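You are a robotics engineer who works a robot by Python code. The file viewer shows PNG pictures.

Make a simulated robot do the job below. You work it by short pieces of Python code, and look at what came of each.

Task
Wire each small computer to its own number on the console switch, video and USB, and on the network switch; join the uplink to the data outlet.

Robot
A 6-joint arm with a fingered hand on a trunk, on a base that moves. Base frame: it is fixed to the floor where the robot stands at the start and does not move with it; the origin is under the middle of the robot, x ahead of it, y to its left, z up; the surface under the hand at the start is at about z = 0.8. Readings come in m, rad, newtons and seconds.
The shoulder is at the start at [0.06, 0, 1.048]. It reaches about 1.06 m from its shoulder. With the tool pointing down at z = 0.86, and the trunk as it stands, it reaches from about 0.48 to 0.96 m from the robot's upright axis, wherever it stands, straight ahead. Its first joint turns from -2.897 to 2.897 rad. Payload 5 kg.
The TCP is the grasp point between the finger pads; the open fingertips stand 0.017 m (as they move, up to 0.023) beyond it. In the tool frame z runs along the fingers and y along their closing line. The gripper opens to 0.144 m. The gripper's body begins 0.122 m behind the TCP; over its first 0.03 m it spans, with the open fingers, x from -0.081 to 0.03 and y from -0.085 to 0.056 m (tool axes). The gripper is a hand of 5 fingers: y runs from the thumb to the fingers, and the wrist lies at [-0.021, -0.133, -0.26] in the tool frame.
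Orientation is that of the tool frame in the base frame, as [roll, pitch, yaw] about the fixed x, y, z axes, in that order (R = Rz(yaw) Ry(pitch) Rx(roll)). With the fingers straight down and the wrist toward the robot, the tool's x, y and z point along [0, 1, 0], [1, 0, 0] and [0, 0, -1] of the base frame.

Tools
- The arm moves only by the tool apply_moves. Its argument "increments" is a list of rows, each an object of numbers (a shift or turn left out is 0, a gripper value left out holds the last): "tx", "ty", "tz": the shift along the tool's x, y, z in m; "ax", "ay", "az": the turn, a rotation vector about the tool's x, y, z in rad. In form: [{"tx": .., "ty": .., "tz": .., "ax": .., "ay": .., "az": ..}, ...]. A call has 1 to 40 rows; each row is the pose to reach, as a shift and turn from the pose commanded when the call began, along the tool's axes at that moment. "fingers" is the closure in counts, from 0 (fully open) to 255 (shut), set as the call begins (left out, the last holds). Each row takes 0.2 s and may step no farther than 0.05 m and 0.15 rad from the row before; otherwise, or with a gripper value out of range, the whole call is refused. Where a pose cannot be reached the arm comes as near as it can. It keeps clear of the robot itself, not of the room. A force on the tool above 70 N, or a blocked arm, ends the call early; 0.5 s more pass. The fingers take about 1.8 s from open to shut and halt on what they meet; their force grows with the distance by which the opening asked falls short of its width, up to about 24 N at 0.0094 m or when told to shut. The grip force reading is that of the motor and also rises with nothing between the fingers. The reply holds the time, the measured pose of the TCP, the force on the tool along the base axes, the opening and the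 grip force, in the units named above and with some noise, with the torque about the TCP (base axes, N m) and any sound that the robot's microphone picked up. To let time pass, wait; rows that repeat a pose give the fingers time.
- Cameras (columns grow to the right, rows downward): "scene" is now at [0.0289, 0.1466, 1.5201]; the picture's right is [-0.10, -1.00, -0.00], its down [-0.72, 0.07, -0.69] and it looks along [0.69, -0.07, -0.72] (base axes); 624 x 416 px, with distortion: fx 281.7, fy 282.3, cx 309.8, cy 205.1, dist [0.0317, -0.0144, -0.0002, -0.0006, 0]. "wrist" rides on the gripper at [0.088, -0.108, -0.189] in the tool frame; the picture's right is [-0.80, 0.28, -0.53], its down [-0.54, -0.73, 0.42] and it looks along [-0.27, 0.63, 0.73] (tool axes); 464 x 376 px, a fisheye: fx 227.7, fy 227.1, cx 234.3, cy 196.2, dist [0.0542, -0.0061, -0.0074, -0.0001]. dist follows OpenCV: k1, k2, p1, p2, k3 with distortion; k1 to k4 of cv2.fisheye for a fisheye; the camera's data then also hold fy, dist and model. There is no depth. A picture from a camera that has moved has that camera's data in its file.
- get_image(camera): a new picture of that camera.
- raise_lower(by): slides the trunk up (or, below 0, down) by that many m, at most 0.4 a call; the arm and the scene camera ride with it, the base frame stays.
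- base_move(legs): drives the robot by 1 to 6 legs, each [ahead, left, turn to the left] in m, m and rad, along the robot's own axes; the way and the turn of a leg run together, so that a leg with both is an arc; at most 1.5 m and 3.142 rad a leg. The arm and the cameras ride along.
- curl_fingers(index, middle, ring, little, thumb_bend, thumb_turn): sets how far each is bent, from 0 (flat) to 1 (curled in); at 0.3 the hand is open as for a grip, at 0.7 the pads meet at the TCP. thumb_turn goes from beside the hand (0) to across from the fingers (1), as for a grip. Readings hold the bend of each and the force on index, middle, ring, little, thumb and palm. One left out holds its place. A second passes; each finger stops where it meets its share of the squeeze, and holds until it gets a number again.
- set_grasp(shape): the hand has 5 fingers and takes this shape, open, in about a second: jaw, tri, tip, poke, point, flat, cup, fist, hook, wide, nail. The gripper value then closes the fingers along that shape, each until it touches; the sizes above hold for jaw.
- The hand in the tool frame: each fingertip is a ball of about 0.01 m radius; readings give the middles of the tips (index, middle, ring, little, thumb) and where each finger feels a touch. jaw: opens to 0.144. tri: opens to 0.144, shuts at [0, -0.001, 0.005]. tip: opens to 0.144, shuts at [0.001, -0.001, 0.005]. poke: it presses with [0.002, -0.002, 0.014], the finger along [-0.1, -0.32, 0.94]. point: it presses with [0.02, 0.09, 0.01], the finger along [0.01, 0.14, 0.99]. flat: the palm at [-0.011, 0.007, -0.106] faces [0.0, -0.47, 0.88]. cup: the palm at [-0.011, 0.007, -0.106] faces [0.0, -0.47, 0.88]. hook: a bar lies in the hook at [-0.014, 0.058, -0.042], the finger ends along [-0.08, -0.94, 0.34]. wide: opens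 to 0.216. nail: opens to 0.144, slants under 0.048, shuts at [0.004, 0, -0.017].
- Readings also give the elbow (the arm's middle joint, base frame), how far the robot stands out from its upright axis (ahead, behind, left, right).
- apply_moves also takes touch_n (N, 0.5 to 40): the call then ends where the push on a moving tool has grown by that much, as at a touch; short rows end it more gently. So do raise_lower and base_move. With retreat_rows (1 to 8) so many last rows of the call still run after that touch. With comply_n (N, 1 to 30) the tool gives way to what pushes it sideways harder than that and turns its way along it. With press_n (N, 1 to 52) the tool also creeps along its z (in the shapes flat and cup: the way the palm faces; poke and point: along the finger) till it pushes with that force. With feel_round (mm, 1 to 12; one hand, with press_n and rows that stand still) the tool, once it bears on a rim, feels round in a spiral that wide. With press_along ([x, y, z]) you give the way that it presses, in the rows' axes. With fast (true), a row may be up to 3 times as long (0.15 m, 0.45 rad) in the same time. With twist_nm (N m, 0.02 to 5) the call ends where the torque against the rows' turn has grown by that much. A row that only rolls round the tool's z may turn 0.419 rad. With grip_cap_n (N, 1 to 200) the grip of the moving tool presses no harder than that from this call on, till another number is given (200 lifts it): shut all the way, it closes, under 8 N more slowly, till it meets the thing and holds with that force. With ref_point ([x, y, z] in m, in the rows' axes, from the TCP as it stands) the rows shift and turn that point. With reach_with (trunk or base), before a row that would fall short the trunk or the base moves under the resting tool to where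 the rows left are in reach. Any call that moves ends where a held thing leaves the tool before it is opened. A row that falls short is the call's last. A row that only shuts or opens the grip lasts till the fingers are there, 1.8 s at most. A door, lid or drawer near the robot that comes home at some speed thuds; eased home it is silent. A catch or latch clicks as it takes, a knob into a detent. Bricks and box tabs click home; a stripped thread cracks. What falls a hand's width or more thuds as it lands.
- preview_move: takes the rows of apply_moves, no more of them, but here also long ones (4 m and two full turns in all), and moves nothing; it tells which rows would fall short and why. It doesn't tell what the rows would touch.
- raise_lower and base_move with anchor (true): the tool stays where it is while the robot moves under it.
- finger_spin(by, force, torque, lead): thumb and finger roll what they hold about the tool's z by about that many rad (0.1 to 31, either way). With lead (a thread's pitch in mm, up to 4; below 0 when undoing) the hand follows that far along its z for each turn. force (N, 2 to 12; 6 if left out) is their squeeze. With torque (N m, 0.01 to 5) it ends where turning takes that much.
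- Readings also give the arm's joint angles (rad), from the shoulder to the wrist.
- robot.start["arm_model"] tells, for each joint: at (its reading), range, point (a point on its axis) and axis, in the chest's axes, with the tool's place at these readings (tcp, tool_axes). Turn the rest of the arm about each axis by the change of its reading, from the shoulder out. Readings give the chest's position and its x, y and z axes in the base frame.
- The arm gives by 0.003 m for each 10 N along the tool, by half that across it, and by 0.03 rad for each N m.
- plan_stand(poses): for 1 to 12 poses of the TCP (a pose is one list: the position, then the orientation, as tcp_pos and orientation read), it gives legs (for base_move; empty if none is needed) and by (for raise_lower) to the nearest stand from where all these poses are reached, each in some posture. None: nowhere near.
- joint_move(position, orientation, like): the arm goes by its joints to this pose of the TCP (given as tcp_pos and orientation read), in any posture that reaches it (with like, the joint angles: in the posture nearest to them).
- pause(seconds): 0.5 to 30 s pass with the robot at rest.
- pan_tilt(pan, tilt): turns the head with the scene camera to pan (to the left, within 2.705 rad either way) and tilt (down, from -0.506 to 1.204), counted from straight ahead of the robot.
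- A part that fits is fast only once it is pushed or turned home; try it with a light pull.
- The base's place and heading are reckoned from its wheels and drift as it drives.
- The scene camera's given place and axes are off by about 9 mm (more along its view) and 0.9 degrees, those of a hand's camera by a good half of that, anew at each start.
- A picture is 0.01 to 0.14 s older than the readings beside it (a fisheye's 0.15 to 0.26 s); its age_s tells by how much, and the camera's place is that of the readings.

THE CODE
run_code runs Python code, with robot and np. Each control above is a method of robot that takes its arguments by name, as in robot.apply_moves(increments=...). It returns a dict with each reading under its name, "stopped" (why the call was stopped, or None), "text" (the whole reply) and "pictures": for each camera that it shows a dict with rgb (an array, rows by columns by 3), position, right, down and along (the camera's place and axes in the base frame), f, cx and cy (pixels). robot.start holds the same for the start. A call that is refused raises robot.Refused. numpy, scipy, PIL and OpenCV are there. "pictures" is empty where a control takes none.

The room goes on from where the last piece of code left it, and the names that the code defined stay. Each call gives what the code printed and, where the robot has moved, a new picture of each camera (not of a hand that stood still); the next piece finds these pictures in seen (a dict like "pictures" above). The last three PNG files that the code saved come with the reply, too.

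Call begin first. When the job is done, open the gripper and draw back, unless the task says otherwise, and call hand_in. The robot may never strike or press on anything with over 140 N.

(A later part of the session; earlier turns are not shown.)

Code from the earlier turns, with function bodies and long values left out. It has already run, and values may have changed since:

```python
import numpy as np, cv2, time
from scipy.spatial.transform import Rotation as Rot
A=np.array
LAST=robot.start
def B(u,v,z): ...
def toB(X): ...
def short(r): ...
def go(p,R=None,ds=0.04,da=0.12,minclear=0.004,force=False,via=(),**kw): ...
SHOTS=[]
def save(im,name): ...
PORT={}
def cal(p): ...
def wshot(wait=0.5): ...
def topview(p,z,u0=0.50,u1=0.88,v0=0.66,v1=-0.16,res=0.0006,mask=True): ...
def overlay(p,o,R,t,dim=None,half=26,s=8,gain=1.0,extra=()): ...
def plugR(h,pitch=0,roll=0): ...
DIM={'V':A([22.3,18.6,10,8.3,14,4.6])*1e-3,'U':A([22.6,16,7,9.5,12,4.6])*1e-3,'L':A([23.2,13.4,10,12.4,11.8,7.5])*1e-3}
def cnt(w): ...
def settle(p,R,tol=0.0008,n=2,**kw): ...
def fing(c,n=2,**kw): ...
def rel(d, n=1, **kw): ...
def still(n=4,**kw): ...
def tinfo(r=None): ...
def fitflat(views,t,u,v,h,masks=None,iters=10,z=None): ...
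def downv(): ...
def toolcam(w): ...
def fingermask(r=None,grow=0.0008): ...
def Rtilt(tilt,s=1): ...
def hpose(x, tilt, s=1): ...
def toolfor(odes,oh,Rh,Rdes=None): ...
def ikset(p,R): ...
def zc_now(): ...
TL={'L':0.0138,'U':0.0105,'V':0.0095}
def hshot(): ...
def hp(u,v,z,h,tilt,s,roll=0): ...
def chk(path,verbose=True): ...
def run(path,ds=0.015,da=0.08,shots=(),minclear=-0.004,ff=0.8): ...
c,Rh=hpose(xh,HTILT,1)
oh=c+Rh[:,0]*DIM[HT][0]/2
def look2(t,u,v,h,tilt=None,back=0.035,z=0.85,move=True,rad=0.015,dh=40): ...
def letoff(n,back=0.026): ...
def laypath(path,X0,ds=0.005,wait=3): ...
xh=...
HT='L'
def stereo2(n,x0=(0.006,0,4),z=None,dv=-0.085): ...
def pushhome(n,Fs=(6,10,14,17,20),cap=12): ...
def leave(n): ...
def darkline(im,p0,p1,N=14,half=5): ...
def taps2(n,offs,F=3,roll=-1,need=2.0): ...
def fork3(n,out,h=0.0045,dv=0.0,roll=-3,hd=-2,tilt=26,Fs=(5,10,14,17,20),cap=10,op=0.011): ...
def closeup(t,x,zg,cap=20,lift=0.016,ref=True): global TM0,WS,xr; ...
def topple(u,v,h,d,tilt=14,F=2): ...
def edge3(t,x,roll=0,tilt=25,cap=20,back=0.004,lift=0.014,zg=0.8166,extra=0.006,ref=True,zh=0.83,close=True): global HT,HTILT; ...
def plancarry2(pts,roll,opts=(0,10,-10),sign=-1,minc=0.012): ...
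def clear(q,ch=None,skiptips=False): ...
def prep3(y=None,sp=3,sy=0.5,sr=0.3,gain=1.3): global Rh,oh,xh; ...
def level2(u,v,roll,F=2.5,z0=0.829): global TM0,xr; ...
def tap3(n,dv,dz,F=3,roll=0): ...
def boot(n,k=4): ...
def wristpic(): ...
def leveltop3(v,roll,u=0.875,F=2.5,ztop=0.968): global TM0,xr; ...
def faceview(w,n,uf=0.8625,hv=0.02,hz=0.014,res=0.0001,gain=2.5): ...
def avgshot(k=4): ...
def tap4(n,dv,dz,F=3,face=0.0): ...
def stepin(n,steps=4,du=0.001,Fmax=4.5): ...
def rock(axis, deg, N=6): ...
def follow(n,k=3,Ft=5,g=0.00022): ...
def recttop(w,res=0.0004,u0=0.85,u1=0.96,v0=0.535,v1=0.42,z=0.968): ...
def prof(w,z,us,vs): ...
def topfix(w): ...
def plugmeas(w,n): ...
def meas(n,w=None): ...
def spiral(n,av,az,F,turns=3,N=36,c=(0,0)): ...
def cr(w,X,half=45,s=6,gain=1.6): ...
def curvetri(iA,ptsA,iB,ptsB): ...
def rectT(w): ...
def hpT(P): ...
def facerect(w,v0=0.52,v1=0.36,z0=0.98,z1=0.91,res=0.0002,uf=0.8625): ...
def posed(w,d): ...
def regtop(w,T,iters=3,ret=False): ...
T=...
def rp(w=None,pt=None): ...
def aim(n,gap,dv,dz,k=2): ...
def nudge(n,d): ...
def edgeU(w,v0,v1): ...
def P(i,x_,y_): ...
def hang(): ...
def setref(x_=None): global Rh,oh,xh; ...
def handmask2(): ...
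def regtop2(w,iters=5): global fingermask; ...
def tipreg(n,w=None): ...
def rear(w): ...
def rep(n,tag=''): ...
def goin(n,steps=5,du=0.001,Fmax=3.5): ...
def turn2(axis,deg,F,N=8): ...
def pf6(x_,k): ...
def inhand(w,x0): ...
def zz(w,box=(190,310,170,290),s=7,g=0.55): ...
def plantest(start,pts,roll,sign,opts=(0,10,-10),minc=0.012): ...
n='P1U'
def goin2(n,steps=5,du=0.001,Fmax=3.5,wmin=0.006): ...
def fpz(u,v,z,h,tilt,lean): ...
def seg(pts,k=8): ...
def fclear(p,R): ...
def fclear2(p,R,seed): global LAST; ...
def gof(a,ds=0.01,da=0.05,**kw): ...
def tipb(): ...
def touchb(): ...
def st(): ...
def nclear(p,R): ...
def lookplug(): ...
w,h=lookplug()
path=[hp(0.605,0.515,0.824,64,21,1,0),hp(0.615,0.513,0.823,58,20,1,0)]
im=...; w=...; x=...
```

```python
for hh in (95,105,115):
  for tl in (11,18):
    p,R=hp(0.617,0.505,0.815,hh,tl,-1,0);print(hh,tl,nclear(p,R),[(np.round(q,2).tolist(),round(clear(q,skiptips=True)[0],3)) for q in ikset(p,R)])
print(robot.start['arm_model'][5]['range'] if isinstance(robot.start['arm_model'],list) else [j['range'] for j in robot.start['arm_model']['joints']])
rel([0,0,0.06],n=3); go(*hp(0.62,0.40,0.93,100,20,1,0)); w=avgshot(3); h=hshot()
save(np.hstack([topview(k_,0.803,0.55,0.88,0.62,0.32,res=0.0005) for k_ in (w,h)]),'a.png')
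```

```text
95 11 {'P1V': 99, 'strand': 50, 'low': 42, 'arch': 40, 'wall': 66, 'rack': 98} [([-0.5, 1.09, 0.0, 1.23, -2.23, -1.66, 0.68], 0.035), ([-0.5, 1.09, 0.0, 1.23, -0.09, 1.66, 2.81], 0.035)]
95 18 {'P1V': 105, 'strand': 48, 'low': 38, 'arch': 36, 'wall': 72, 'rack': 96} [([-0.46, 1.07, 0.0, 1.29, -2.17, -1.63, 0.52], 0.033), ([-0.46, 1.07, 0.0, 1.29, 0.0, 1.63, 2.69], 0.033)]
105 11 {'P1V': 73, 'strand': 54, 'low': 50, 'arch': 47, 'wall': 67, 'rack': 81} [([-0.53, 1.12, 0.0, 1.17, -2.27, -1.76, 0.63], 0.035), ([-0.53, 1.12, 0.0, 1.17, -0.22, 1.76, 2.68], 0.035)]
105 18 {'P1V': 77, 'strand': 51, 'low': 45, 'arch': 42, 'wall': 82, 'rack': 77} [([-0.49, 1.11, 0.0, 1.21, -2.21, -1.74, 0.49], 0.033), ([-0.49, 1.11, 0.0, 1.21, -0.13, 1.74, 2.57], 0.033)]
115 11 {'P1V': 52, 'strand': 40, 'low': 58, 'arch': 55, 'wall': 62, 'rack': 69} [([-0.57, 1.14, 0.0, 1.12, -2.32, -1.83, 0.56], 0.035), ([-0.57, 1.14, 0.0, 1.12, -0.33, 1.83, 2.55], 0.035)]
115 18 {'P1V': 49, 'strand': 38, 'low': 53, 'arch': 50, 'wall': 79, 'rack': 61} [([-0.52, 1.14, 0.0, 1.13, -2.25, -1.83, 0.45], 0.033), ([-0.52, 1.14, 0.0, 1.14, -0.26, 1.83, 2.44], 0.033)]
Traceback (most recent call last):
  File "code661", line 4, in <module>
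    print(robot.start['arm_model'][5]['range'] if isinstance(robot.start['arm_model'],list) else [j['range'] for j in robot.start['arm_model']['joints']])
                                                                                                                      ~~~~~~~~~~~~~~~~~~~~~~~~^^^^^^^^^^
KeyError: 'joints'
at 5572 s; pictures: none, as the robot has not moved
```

```python
print(robot.start['arm_model'].get('range'))
rel([0,0,0.06],n=3); go(*hp(0.62,0.40,0.93,100,20,1,0)); w=avgshot(3); h=hshot()
save(np.hstack([topview(k_,0.803,0.55,0.88,0.62,0.32,res=0.0005) for k_ in (w,h)]),'a.png')
```

```text
[[-2.86234, 2.86234], [-1.46608, 2.05949], [0.0, 0.0], [0.03491, 2.56563], [-2.86234, 2.86234], [-2.86234, 2.86234], [-3.00197, 3.00197]]
at 5577 s; pictures: scene, wrist, a.png
```

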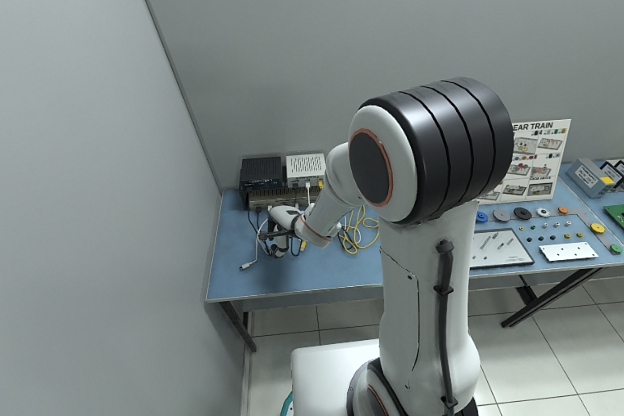

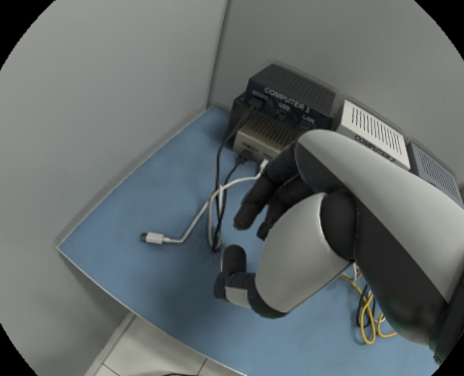

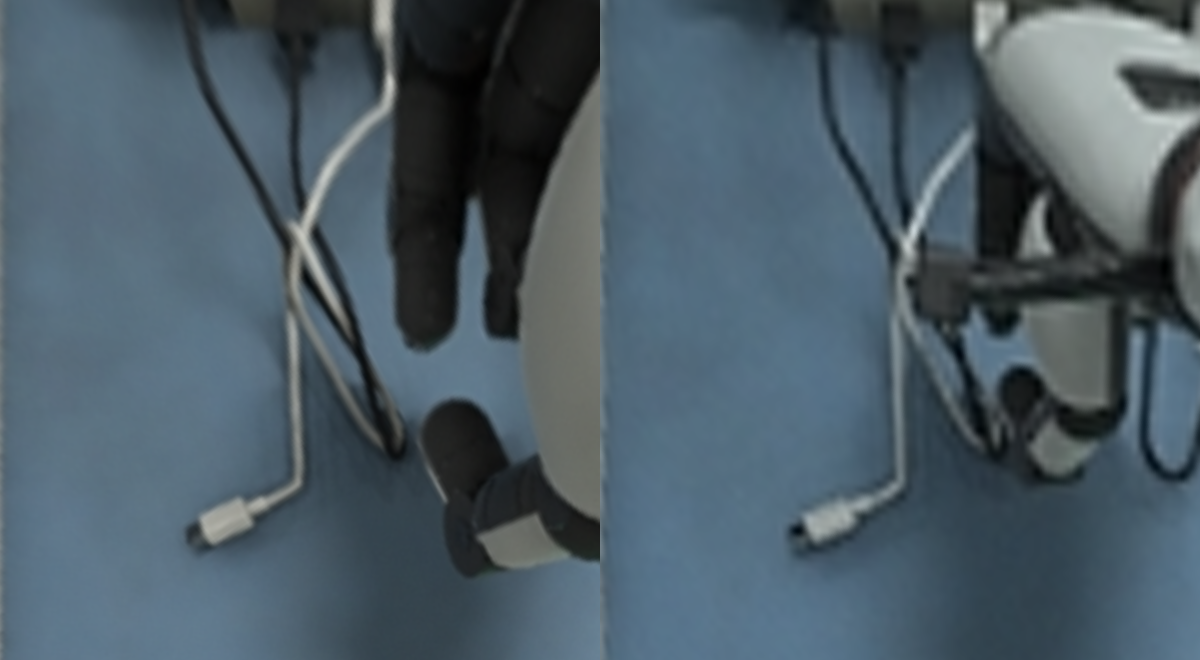

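```python
path=[hp(0.62,0.42,0.95,140,12,1,0),hp(0.62,0.43,0.95,0,5,-1,0),hp(0.615,0.45,0.94,40,11,-1,0),hp(0.615,0.48,0.92,80,11,-1,0),hp(0.617,0.50,0.89,115,11,-1,0)]
if chk(path[:3]):
    run(path[:3],ds=0.02,da=0.1,ff=-1)
    if chk(path[3:]):
        run(path[3:],ds=0.02,da=0.1,ff=-1)
        HS=-1;HTILT=11
        Rp=plugR(115); p,R=hp(0.617,0.505,0.85,115,11,-1,0); go(p+Rp[:,0]*0.022,R,fingers=cnt(0.036),grip_cap_n=200)
        x,im,w=look2('U',0.617,0.505,115,move=False); save(im,'a.png')
```

```text
True [-0.3   0.57  0.    1.83 -2.01 -1.2   0.93] (0.11596352808366853, 'lwall', 3) 0.2 every row is in reach

0 B[0.6199 0.4198 0.9321] F[-0.4 -0.  -0.4] w0.0186 ff0.0 st=None  0.0 []
1 B[0.626  0.429  0.9333] F[-1.2 -1.  -0.3] w0.0186 ff0.0 st=None  0.1 []
2 B[0.619  0.4554 0.9239] F[0.  0.6 0.2] w0.0186 ff0.0 st=None  0.0 []
True [-0.56  1.    0.    1.19 -2.27 -1.94  0.63] (0.04259223342220413, 'lwall', 10) 0.06 every row is in reach

0 B[0.6169 0.4867 0.9037] F[-0.7 -0.5  0.4] w0.0186 ff0.0 st=None  0.0 []
1 B[0.6143 0.5049 0.8755] F[-0.5 -0.4  0.1] w0.0186 ff0.2 st=None  0.0 []
plug [  0.6138   0.505  111.8608] coarse [  0.614   0.505 115.   ] 0.86
at 5589 s; pictures: scene, wrist, a.png
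```

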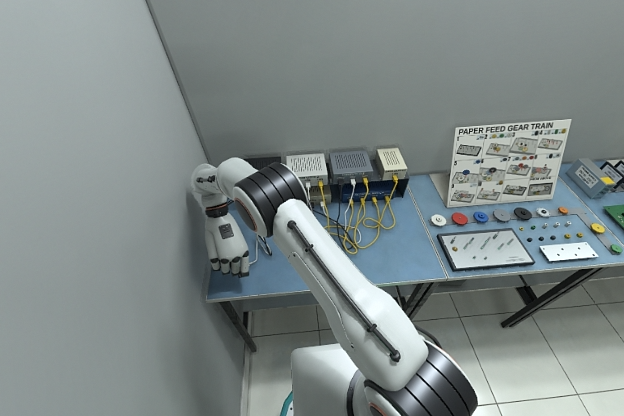

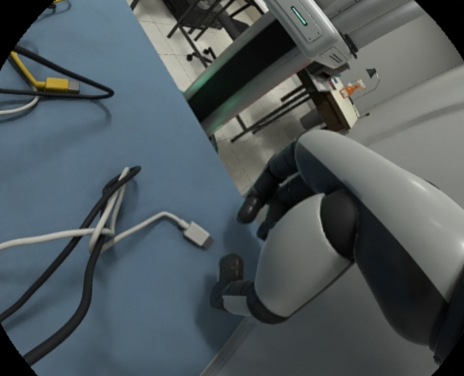

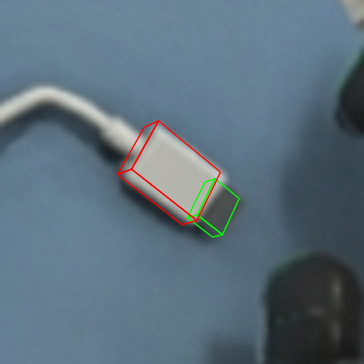

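```python
def flatref(w2,t,x):
    x3,(o3,R3)=fitflat([w2],t,*x,masks=[fingermask()]);c=w2['tR'].T@(o3-R3[:,0]*DIM[t][0]/2-w2['tp'])
    e=Rot.from_matrix(Rtilt(HTILT,HS).T@w2['tR'].T@R3).as_euler('ZYX',degrees=True);xr=np.r_[c,e[0],-e[1],e[2]];print('flatref',xr,x3)
    return xr,overlay(w2,o3,R3,t,gain=1.3)
def edge4(t,x,back=0.004,zg=0.8147,extra=0.005,zh=0.83,side=0.001):
    global HT
    HT=t;Rp=plugR(x[2])
    p,R=hp(x[0],x[1],zh,x[2],HTILT,HS,0);p=p-Rp[:,0]*back-HS*Rp[:,1]*side
    go(p,R,fingers=cnt(DIM[t][1]+extra),grip_cap_n=200,ds=0.01);still(2);settle(p,R)
    rel([0,0,zg+0.001-zc_now()],n=6,touch_n=3);r=still(3)
    if r['mean force'][2]<1 and zc_now()>zg+0.0004: rel([0,0,zg-zc_now()],n=2,touch_n=3);r=still(3)
    print('down zc %.4f'%zc_now(),LAST['width'],r['mean force'],tinfo())
    return flatref(wshot(0.3),t,x)
xr_,im=edge4('U',x); save(im,'a.png')
```

```text
down zc 0.8142 0.0205 [-0.2, -0.16, 0.23] ff[0.1, 0.0, 0.0, 0.0, 0.0, 0.0] tipI[0.0041, 0.0209, -0.0155] tipT[0.003, -0.0224, -0.0174] touchINone touchTNone
flatref [-0.0008 -0.0017 -0.006  -0.9284 -0.0912 -0.0359] [  0.6129   0.5057 111.2281]
at 5595 s; pictures: scene, wrist, a.png
```

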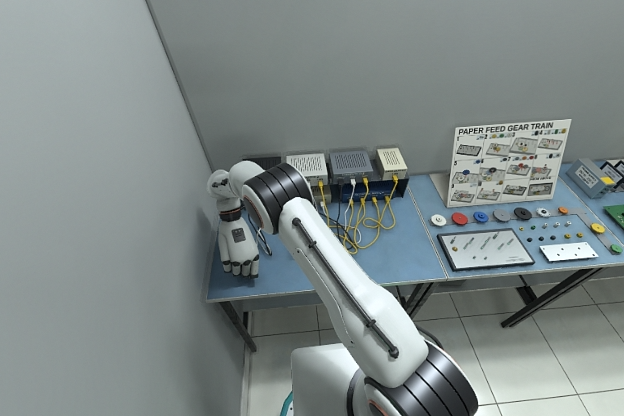

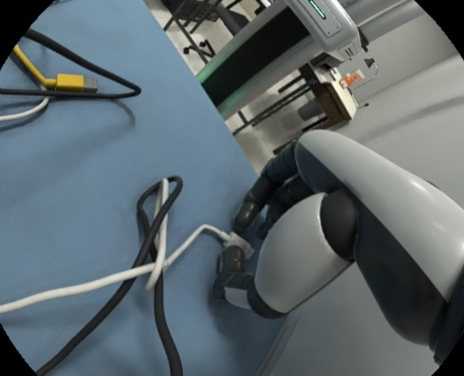

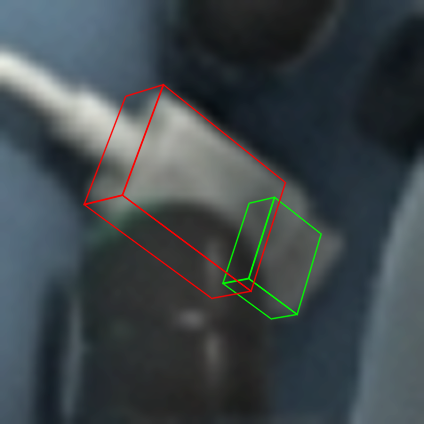

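```python
im=closeup('U',x,zc_now(),cap=20,lift=0.008); save(im,'a.png')
```

```text
zc 0.8142 ff[0.0, 0.0, 0.0, 0.0, 0.0, 0.0] tipI[0.0041, 0.0209, -0.0155] tipT[0.003, -0.0224, -0.0174] touchINone touchTNone
shut zc 0.8163 B[0.6112 0.5043 0.8003] F[1.2 0.3 1.8] w0.0084 ff20.4 st=None  ff[15.6, 0.0, 0.0, 0.1, 17.7, 0.0] tipI[0.0047, 0.0143, -0.0155] tipT[0.0026, -0.0182, -0.0184] touchI[-0.0006, 0.0075, -0.0076] touchT[-0.0005, -0.0096, -0.0079]
up B[0.6109 0.5052 0.8066] F[-0.4 -0.5  0. ] w0.0083 ff19.8 st=None  ff[15.1, 0.0, 0.0, 0.1, 15.5, 0.0] tipI[0.0051, 0.0132, -0.0144] tipT[0.0026, -0.0182, -0.0184] touchI[-0.0011, 0.0062, -0.0069] touchT[-0.0021, -0.0099, -0.0072]
flatref [-0.0011  0.0002 -0.0045  1.9738 -0.0562  0.0005] [  0.6117   0.505  114.1315]
at 5600 s; pictures: scene, wrist, a.png
```

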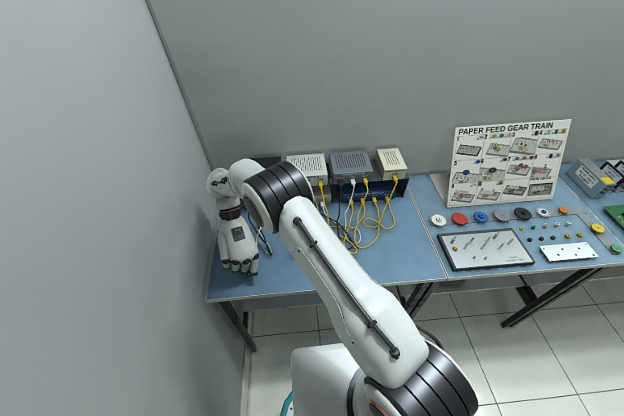

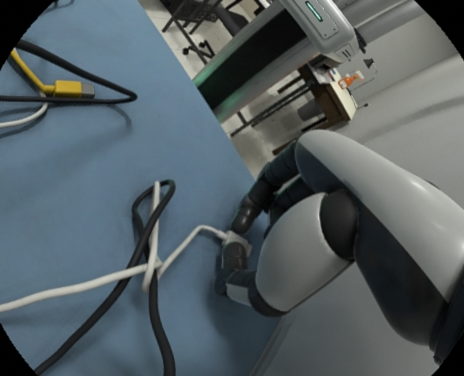

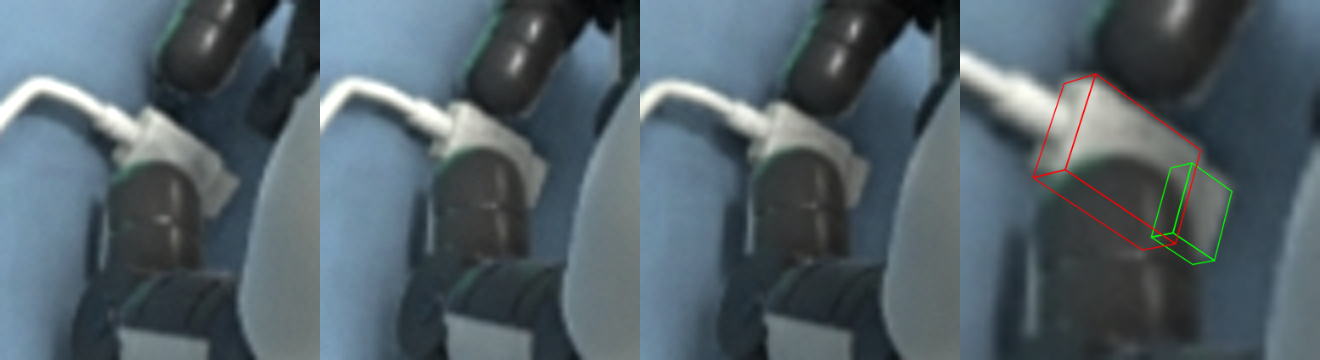

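```python
setref([-0.0018,-0.0018,-0.0066,1.0,0,0]); xr=xh.copy(); WREF=WS[1]; WUP=WS[2]
path=[hp(0.62,0.502,0.86,108,11,-1,0),hp(0.645,0.485,0.90,85,11,-1,0),hp(0.69,0.46,0.935,50,11,-1,0),hp(0.74,0.445,0.955,15,11,-1,0),hp(0.785,0.437,0.975,-1,11,-1,0)]
for p,R in path: print(nclear(p,R))
if chk(path): run(path,ds=0.008,da=0.05,shots=(2,4))
w=wshot(0.3); save(np.hstack([overlay(toolcam(k_),oh,Rh,HT,gain=1.3,half=26,s=9) for k_ in (WREF,WUP,w)]),'b.png')
```

```text
{'P1V': 88, 'strand': 74, 'low': 71, 'arch': 68, 'wall': 70, 'rack': 83}
{'P1V': 105, 'strand': 64, 'low': 67, 'arch': 60, 'wall': 79, 'rack': 117}
{'P1V': 101, 'strand': 78, 'low': 102, 'arch': 93, 'wall': 92, 'rack': 111}
{'P1V': 65, 'strand': 61, 'low': 126, 'arch': 111, 'wall': 122, 'rack': 71}
{'P1V': 58, 'strand': 53, 'low': 147, 'arch': 133, 'wall': 136, 'rack': 39}
True [-0.21  0.65  0.    1.57 -2.01 -0.91  1.38] (0.053536648213272024, 'lwall', 10) 0.06 every row is in reach

0 B[0.618  0.5098 0.8444] F[-0.2 -0.1 -0.2] w0.0084 ff19.8 st=None  15.2 []
1 B[0.6462 0.4892 0.8834] F[ 0.3 -0.   0.5] w0.0084 ff19.9 st=None  15.2 []
2 B[0.6963 0.4656 0.9182] F[-0.4  0.4 -0.5] w0.0082 ff19.8 st=None  15.7 []
3 B[0.744  0.4464 0.941 ] F[0.3 0.3 0. ] w0.0079 ff19.9 st=None  15.9 []
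4 B[0.7908 0.4371 0.9598] F[0.6 0.4 0.1] w0.0079 ff20.0 st=None  16.1 []
at 5614 s; pictures: scene, wrist, a.png, b.png
```

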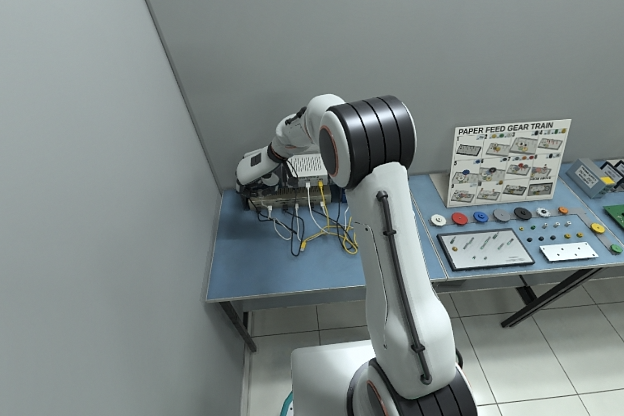

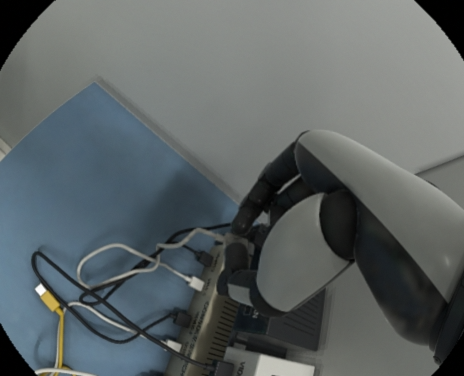

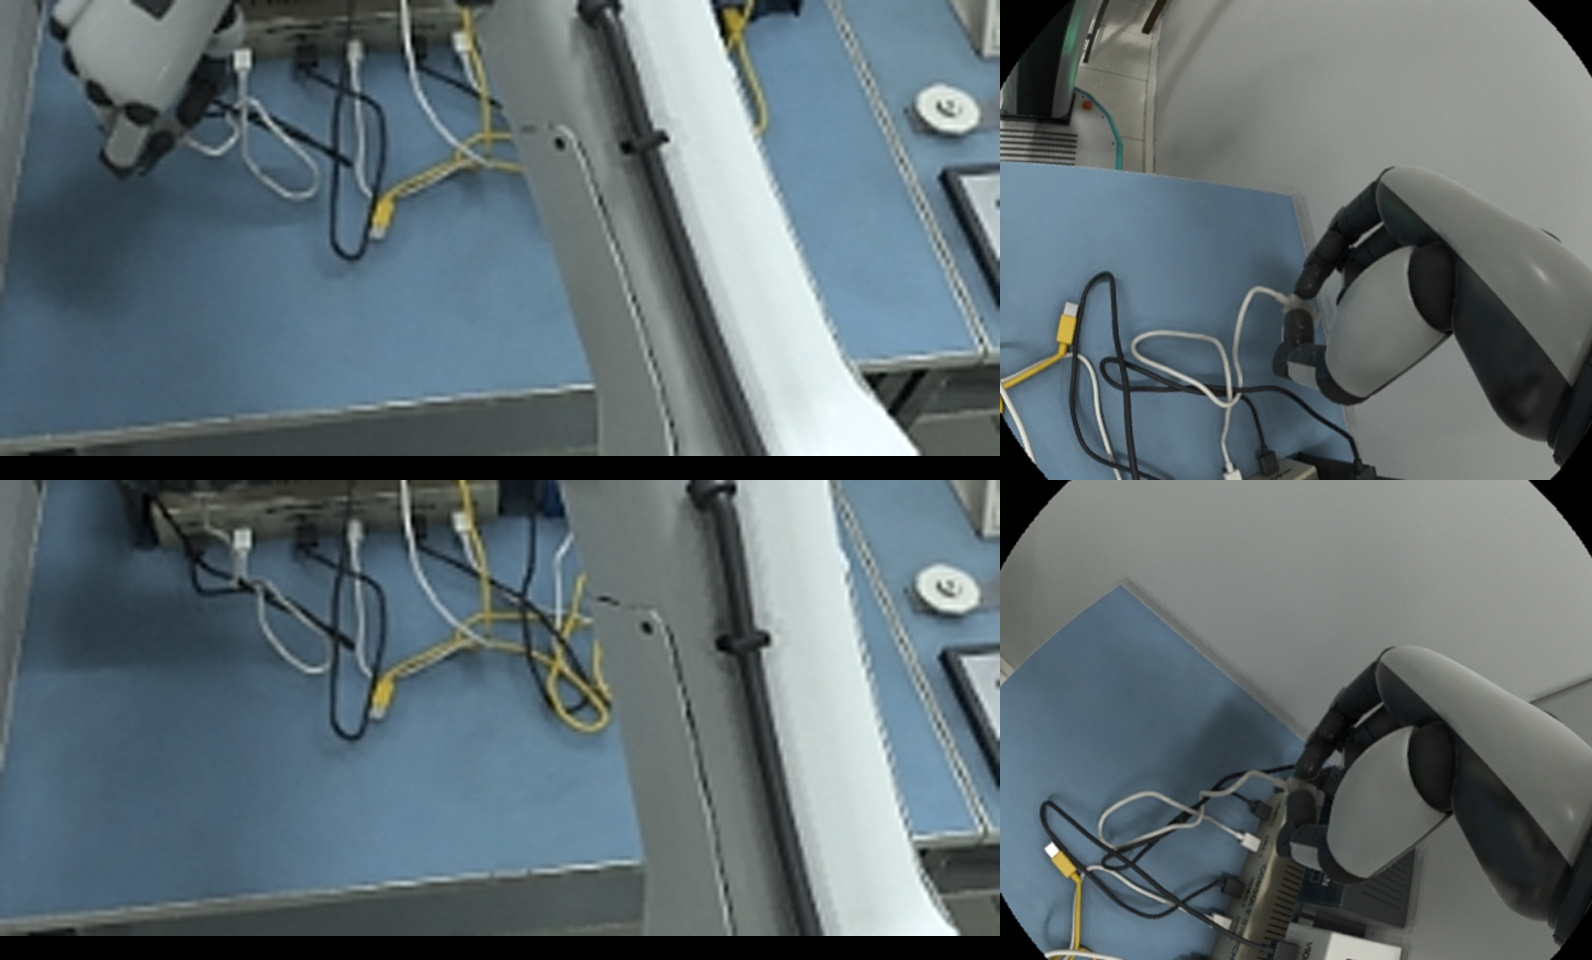

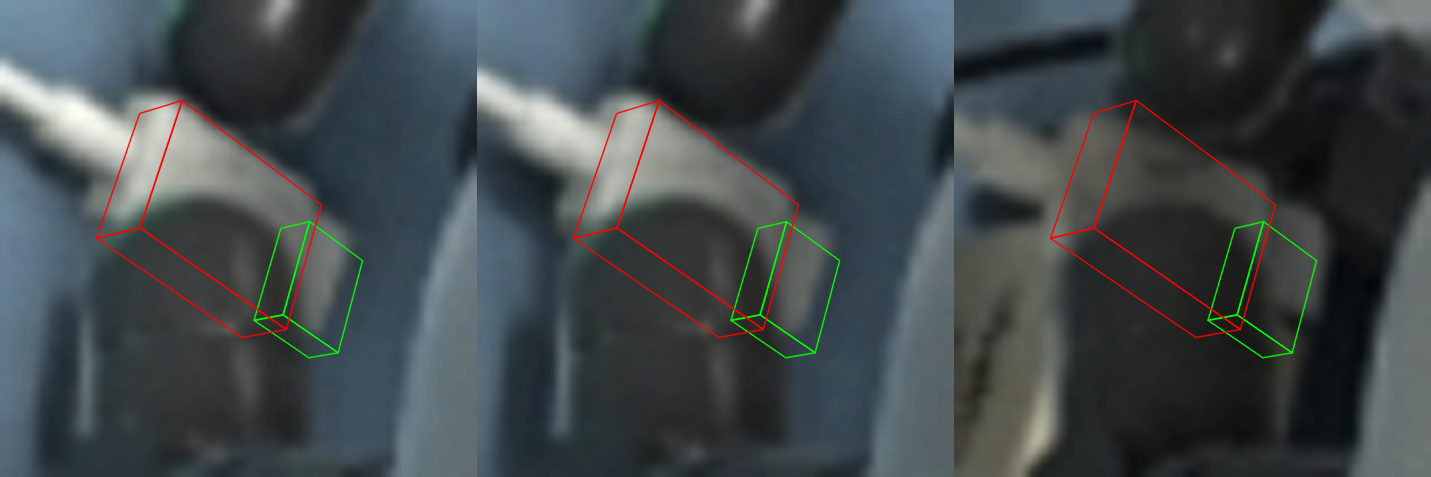

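```python
setref([0.0,-0.0013,-0.0069,1.5,0,0]); xr=xh.copy()
go(*hp(0.83,0.437,1.0,-1.5,11,-1,0),ds=0.01); r=go(*hp(0.876,0.437,0.998,-1.5,11,-1,0),ds=0.008); print(short(r)); wa=wshot(0.3)
rel([0,0,-0.022],n=11,touch_n=1.5);r=still(10,press_n=3,press_along=downv());print('zc %.4f'%zc_now(),r['mean force'],tinfo(),LAST['width']);WL=avgshot(2)
q=regtop2(WL)[0]; print('registered centre',toB(q['tp']+q['tR']@hpose(xh,HTILT,HS)[0]),q['d'])
save(np.hstack([overlay(toolcam(k_),oh,Rh,HT,gain=g_,half=26,s=9) for k_,g_ in ((WREF,1.3),(wa,2),(WL,2))]),'b.png')
```

```text
B[0.8819 0.4363 0.9815] F[-0.3 -0.3 -1.2] w0.0073 ff20.1 st=None 
zc 0.9820 [-0.12, -0.01, 2.35] ff[17.8, 0.0, 0.0, 0.1, 16.6, 0.0] tipI[0.0067, 0.0135, -0.015] tipT[0.0047, -0.0166, -0.0178] touchI[0.0006, 0.007, -0.0081] touchT[-0.0009, -0.009, -0.007] 0.0081
registered centre [0.8818 0.4371 0.9725] [-0.0005  0.0009 -0.0003  0.     -0.0001  0.0011]
at 5623 s; pictures: scene, wrist, b.png
```

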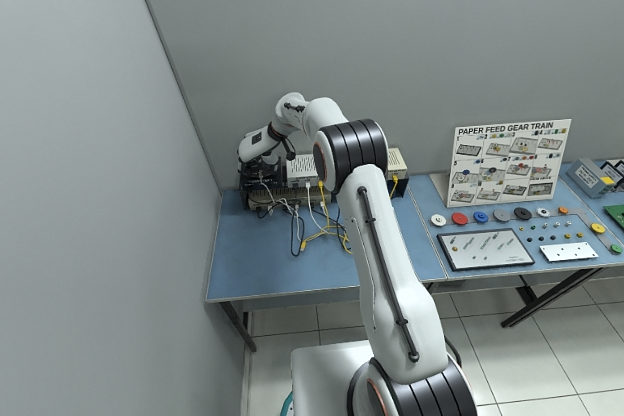

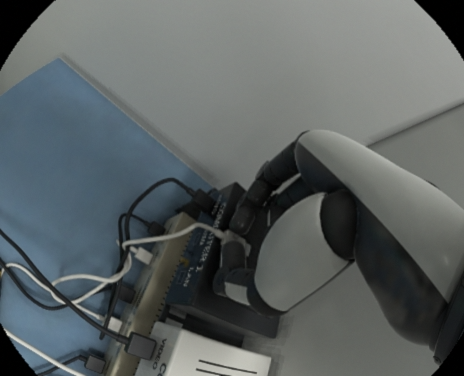

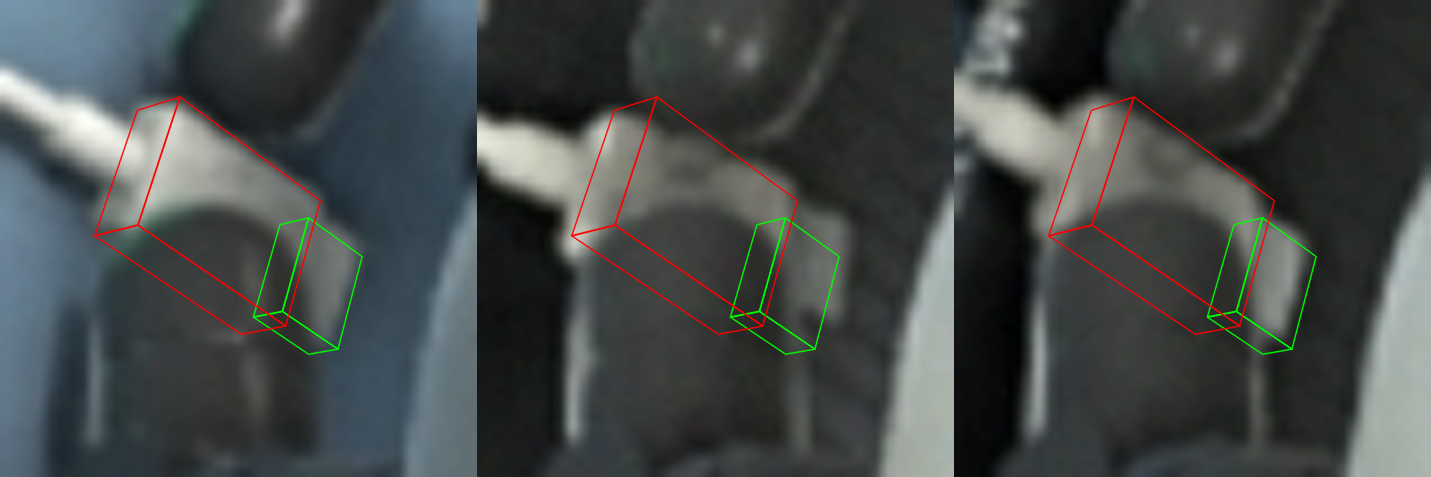

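```python
setref([0.0010,-0.0011,-0.0063,1.5,0,0]); xr=xh.copy()
rel([-0.002,0,0.004],n=3); rel([-0.052,0,0.001],n=8); w1=wshot(0.3); print(short(LAST))
r=go(*hp(0.82,0.4373,0.946,-1.5,HTILT,-1,0),ds=0.008); print(short(r))
p,R=toolfor(PORT[n]+B(-TL[HT]-0.005,0,0),oh,Rh,plugR(0)); r=go(p,R,ds=0.005); print(short(r),tinfo())
w=avgshot(2); rep(n)
save(np.hstack([overlay(toolcam(k_),oh,Rh,HT,gain=2,half=26,s=9) for k_ in (WL,w1,w)]),'b.png')
```

```text
B[0.8291 0.4378 0.9704] F[-0.7  0.2 -1. ] w0.0068 ff20.3 st=None 
B[0.8293 0.4369 0.9297] F[-0.1  0.2 -0.6] w0.0069 ff20.0 st=None 
B[0.8367 0.4385 0.9249] F[ 0.1 -0.1  0. ] w0.0069 ff19.9 st=None  ff[16.2, 0.0, 0.1, 0.0, 16.0, 0.0] tipI[0.0067, 0.0135, -0.015] tipT[0.0043, -0.0167, -0.018] touchI[0.0001, 0.0062, -0.0074] touchT[0.0, -0.0098, -0.0067]
 [-5.   1.1  0.2] rear -27.8 [-1.5 -0.1  0.1] [-0.1  0.  -0. ] tI 6.7 tT 4.3 0.0069 19.9
at 5631 s; pictures: scene, wrist, b.png
```

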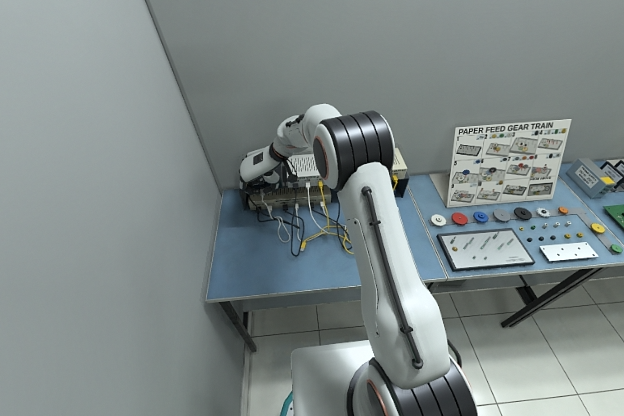

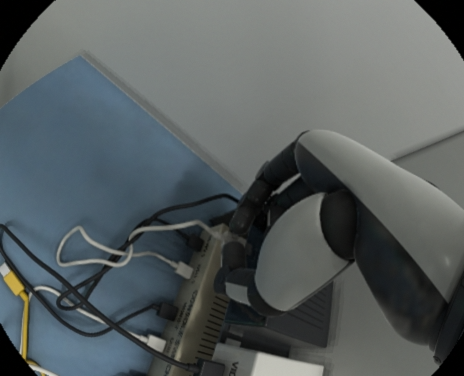

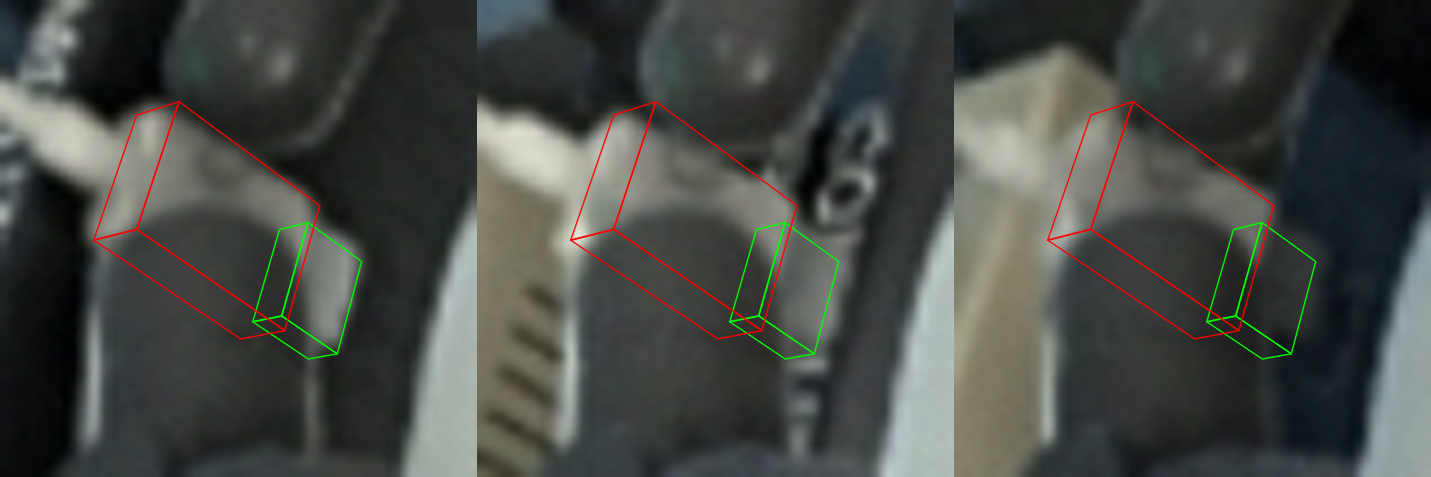

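```python
rel([-0.015,0,0.002],n=3); print(short(LAST))
for i in range(1714,1724):
    s_=SHOTS[i]
    if s_['cam']!='wrist': continue
    w_=cal(s_); q=regtop(w_,T,iters=4); print(i,np.round(toB(A(s_['tcp'])),4),np.round(toB(q['tp']),4),np.round(q['d']*1000,1))
oh_,Rh_=oh,Rh
c_,R_=hpose(A([0.0014,-0.0013,-0.0078,2.2,0,-9.1]),25,1)
save(np.hstack([overlay(toolcam(cal(SHOTS[i])),c_+R_[:,0]*0.0113,R_,'U',gain=1.0,half=40,s=5) for i in (1714,1715,1716,1717,1718)]),'b.png')
```

```text
B[0.8217 0.4376 0.9284] F[-0.6  0.6 -0.1] w0.0069 ff20.3 st=None 
1714 [0.84   0.4365 0.9252] [0.8399 0.4362 0.9256] [-0.4  0.   0.   0.1 -0.2  1.4]
1715 [0.84   0.4365 0.9252] [0.8399 0.4362 0.9256] [-0.5  0.   0.   0.  -0.   1.2]
1716 [0.84   0.4365 0.9252] [0.8399 0.4362 0.9255] [-0.4  0.  -0.  -0.1 -0.2  1.4]
1717 [0.841  0.4372 0.9243] [0.8419 0.4372 0.9241] [ 0.8 -0.1 -0.5  0.1 -1.4  0.8]
1718 [0.8404 0.4372 0.9244] [0.8413 0.4373 0.9242] [ 0.9 -0.  -0.5  0.9 -1.1  0.9]
1719 [0.8433 0.4387 0.9252] [0.8414 0.4374 0.9242] [-0.5 -0.8 -0.9  0.1 -0.9  0.4]
1720 [0.8433 0.4358 0.9259] [0.8429 0.4363 0.9247] [-0.6  0.  -0.6  0.9 -0.1  0.8]
1721 [0.8453 0.4343 0.9236] [0.8437 0.436  0.9245] [-1.1  0.7  0.4 -0.2 -1.6  1.1]
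1722 [0.8443 0.4344 0.925 ] [0.844  0.436  0.9241] [ 0.1  1.1 -0.3  0.8 -0.8  1.1]
1723 [0.8458 0.4373 0.9248] [0.8448 0.4373 0.9243] [-1.  -0.4 -0.5 -1.1 -1.2  0.2]
at 5632 s; pictures: scene, wrist
```

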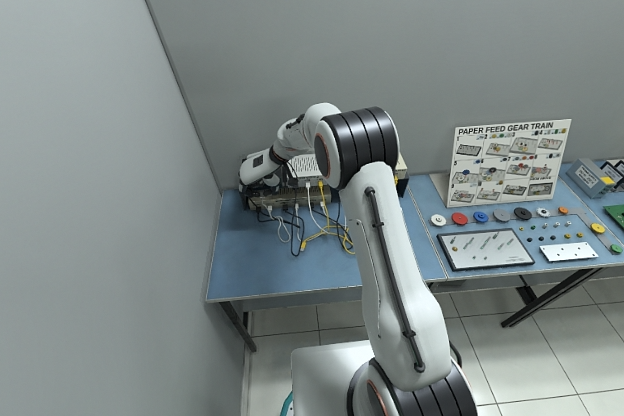

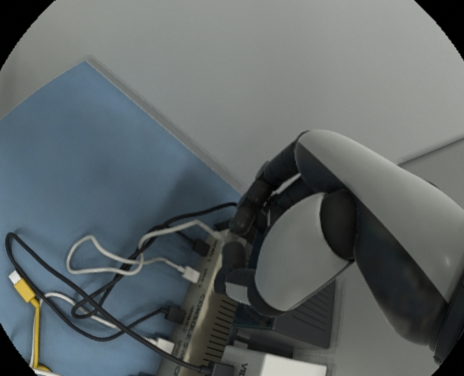

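```python
save(np.vstack([np.hstack([overlay(toolcam(cal(SHOTS[i])),c_+R_[:,0]*0.0113,R_,'U',gain=1.2,half=60,s=4) for i in ii]) for ii in ((1716,1717,1718,1719),(1720,1721,1722,1724))]),'b.png')
```

```text
at 5632 s; pictures: b.png
```

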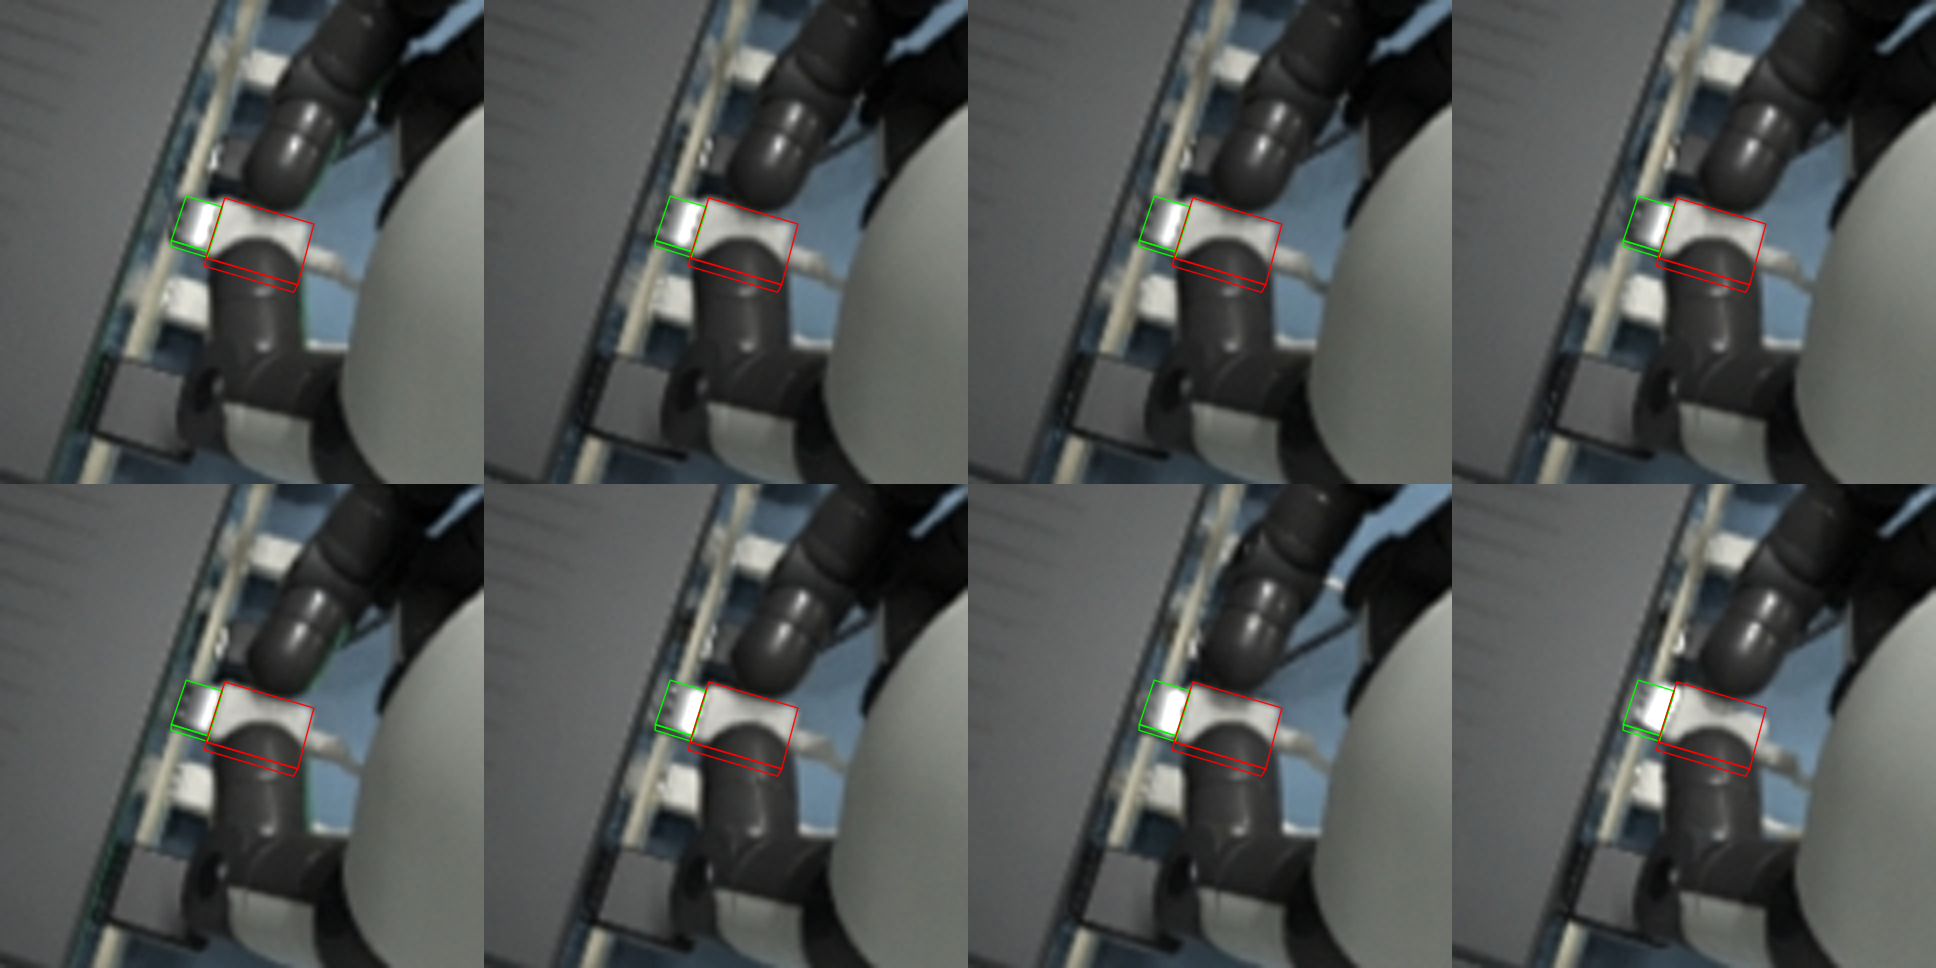

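```python
path=[hp(0.785,0.437,0.935,3,11,-1,0),hp(0.735,0.445,0.915,25,11,-1,0),hp(0.68,0.46,0.875,60,11,-1,0),hp(0.63,0.47,0.84,90,11,-1,0),hp(0.60,0.47,0.826,100,11,-1,0)]
for p,R in path: print(nclear(p,R))
if chk(path): run(path,ds=0.008,da=0.05,shots=(2,4))
```

```text
{'P1V': 21, 'strand': 24, 'low': 108, 'arch': 93, 'wall': 137, 'rack': 12}
{'P1V': 59, 'strand': 44, 'low': 89, 'arch': 77, 'wall': 115, 'rack': 75}
{'P1V': 97, 'strand': 51, 'low': 43, 'arch': 39, 'wall': 93, 'rack': 97}
{'P1V': 104, 'strand': 48, 'low': 21, 'arch': 24, 'wall': 98, 'rack': 97}
{'P1V': 123, 'strand': 68, 'low': 39, 'arch': 46, 'wall': 102, 'rack': 106}
True [-0.48  1.    0.    1.37 -2.3  -1.63  0.57] (0.04540992215485235, 'rack', 3) 0.06 every row is in reach

0 B[0.7904 0.4389 0.9196] F[-0.  -0.3  0.8] w0.0070 ff19.8 st=None  16.5 []
1 B[0.7422 0.4478 0.8987] F[-0.5 -0.5  0.2] w0.0070 ff20.1 st=None  16.4 []
2 B[0.684  0.4656 0.8597] F[0.5 0.4 0. ] w0.0070 ff20.2 st=None  16.3 []
3 B[0.6299 0.475  0.8228] F[0.1 0.4 0.5] w0.0068 ff20.0 st=None  16.4 []
4 B[0.5992 0.4772 0.8113] F[ 0.  -0.5 -0.1] w0.0068 ff19.8 st=None  16.9 []
at 5644 s; pictures: scene, wrist, a.png
```

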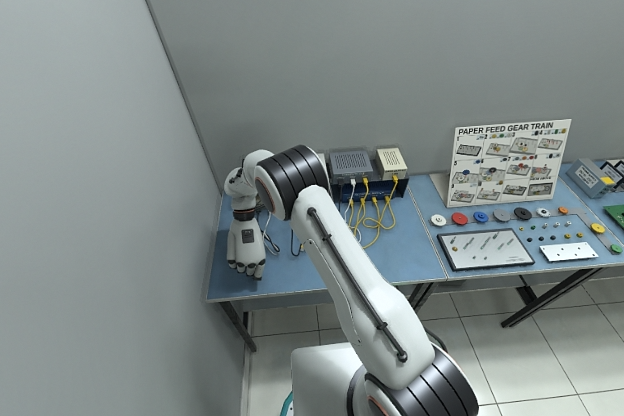

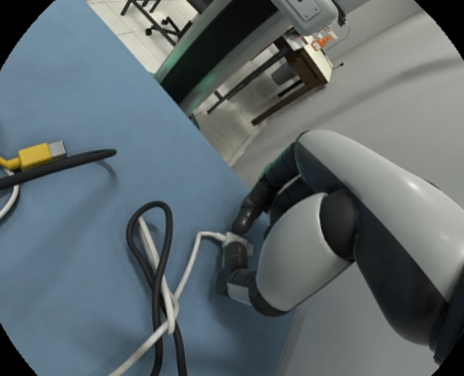

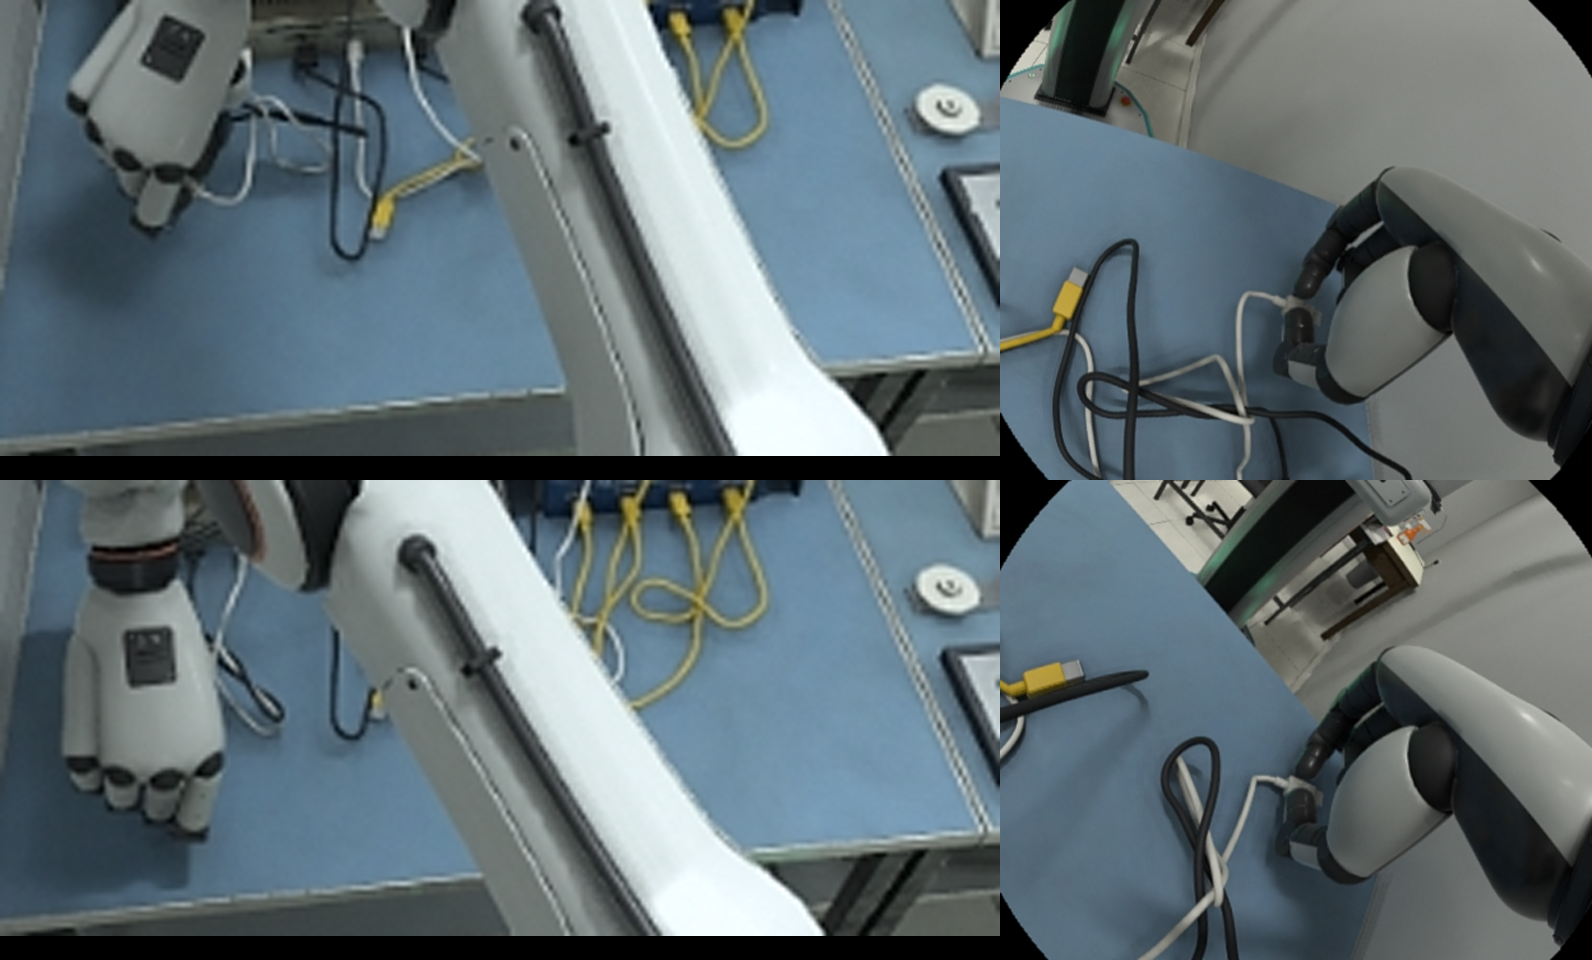

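```python
for a in [(0.585,0.47,0.826,112),(0.57,0.47,0.826,118),(0.555,0.47,0.826,120)]:
    go(*hp(*a,11,-1,0),ds=0.005,da=0.04); r=still(3); print(short(r),np.round(toB(A(r['mean force'])),2))
    if np.linalg.norm(r['mean force'])>1.2 or r['finger forces'][0]<2: break
w1=wshot(0.3)
go(*hp(0.595,0.47,0.824,108,11,-1,0),ds=0.006,da=0.04)
r=rel([0,0,0.8145-zc_now()],n=6,touch_n=2); r=still(6,press_n=2,press_along=downv()); print(short(r),zc_now())
fing(cnt(0.018),n=5,grip_cap_n=200); rel([0,0,0.03],n=5); w2=wshot(0.3)
save(np.hstack([cv2.resize(k_['rgb'],None,fx=2,fy=2,interpolation=cv2.INTER_CUBIC) for k_ in (w1,w2)]),'a.png')
```

```text
B[0.581  0.4774 0.8084] F[1.5 0.3 0.6] w0.0068 ff19.8 st=None  [0.69 0.07 0.23]
B[0.5677 0.4761 0.8101] F[1.  0.8 0.5] w0.0070 ff19.5 st=None  [1.18 0.01 0.42]
B[0.5924 0.4763 0.8009] F[-0.3 -0.6  0.8] w0.0078 ff20.4 st=None  0.8169261492074281
at 5657 s; pictures: scene, wrist, a.png
```

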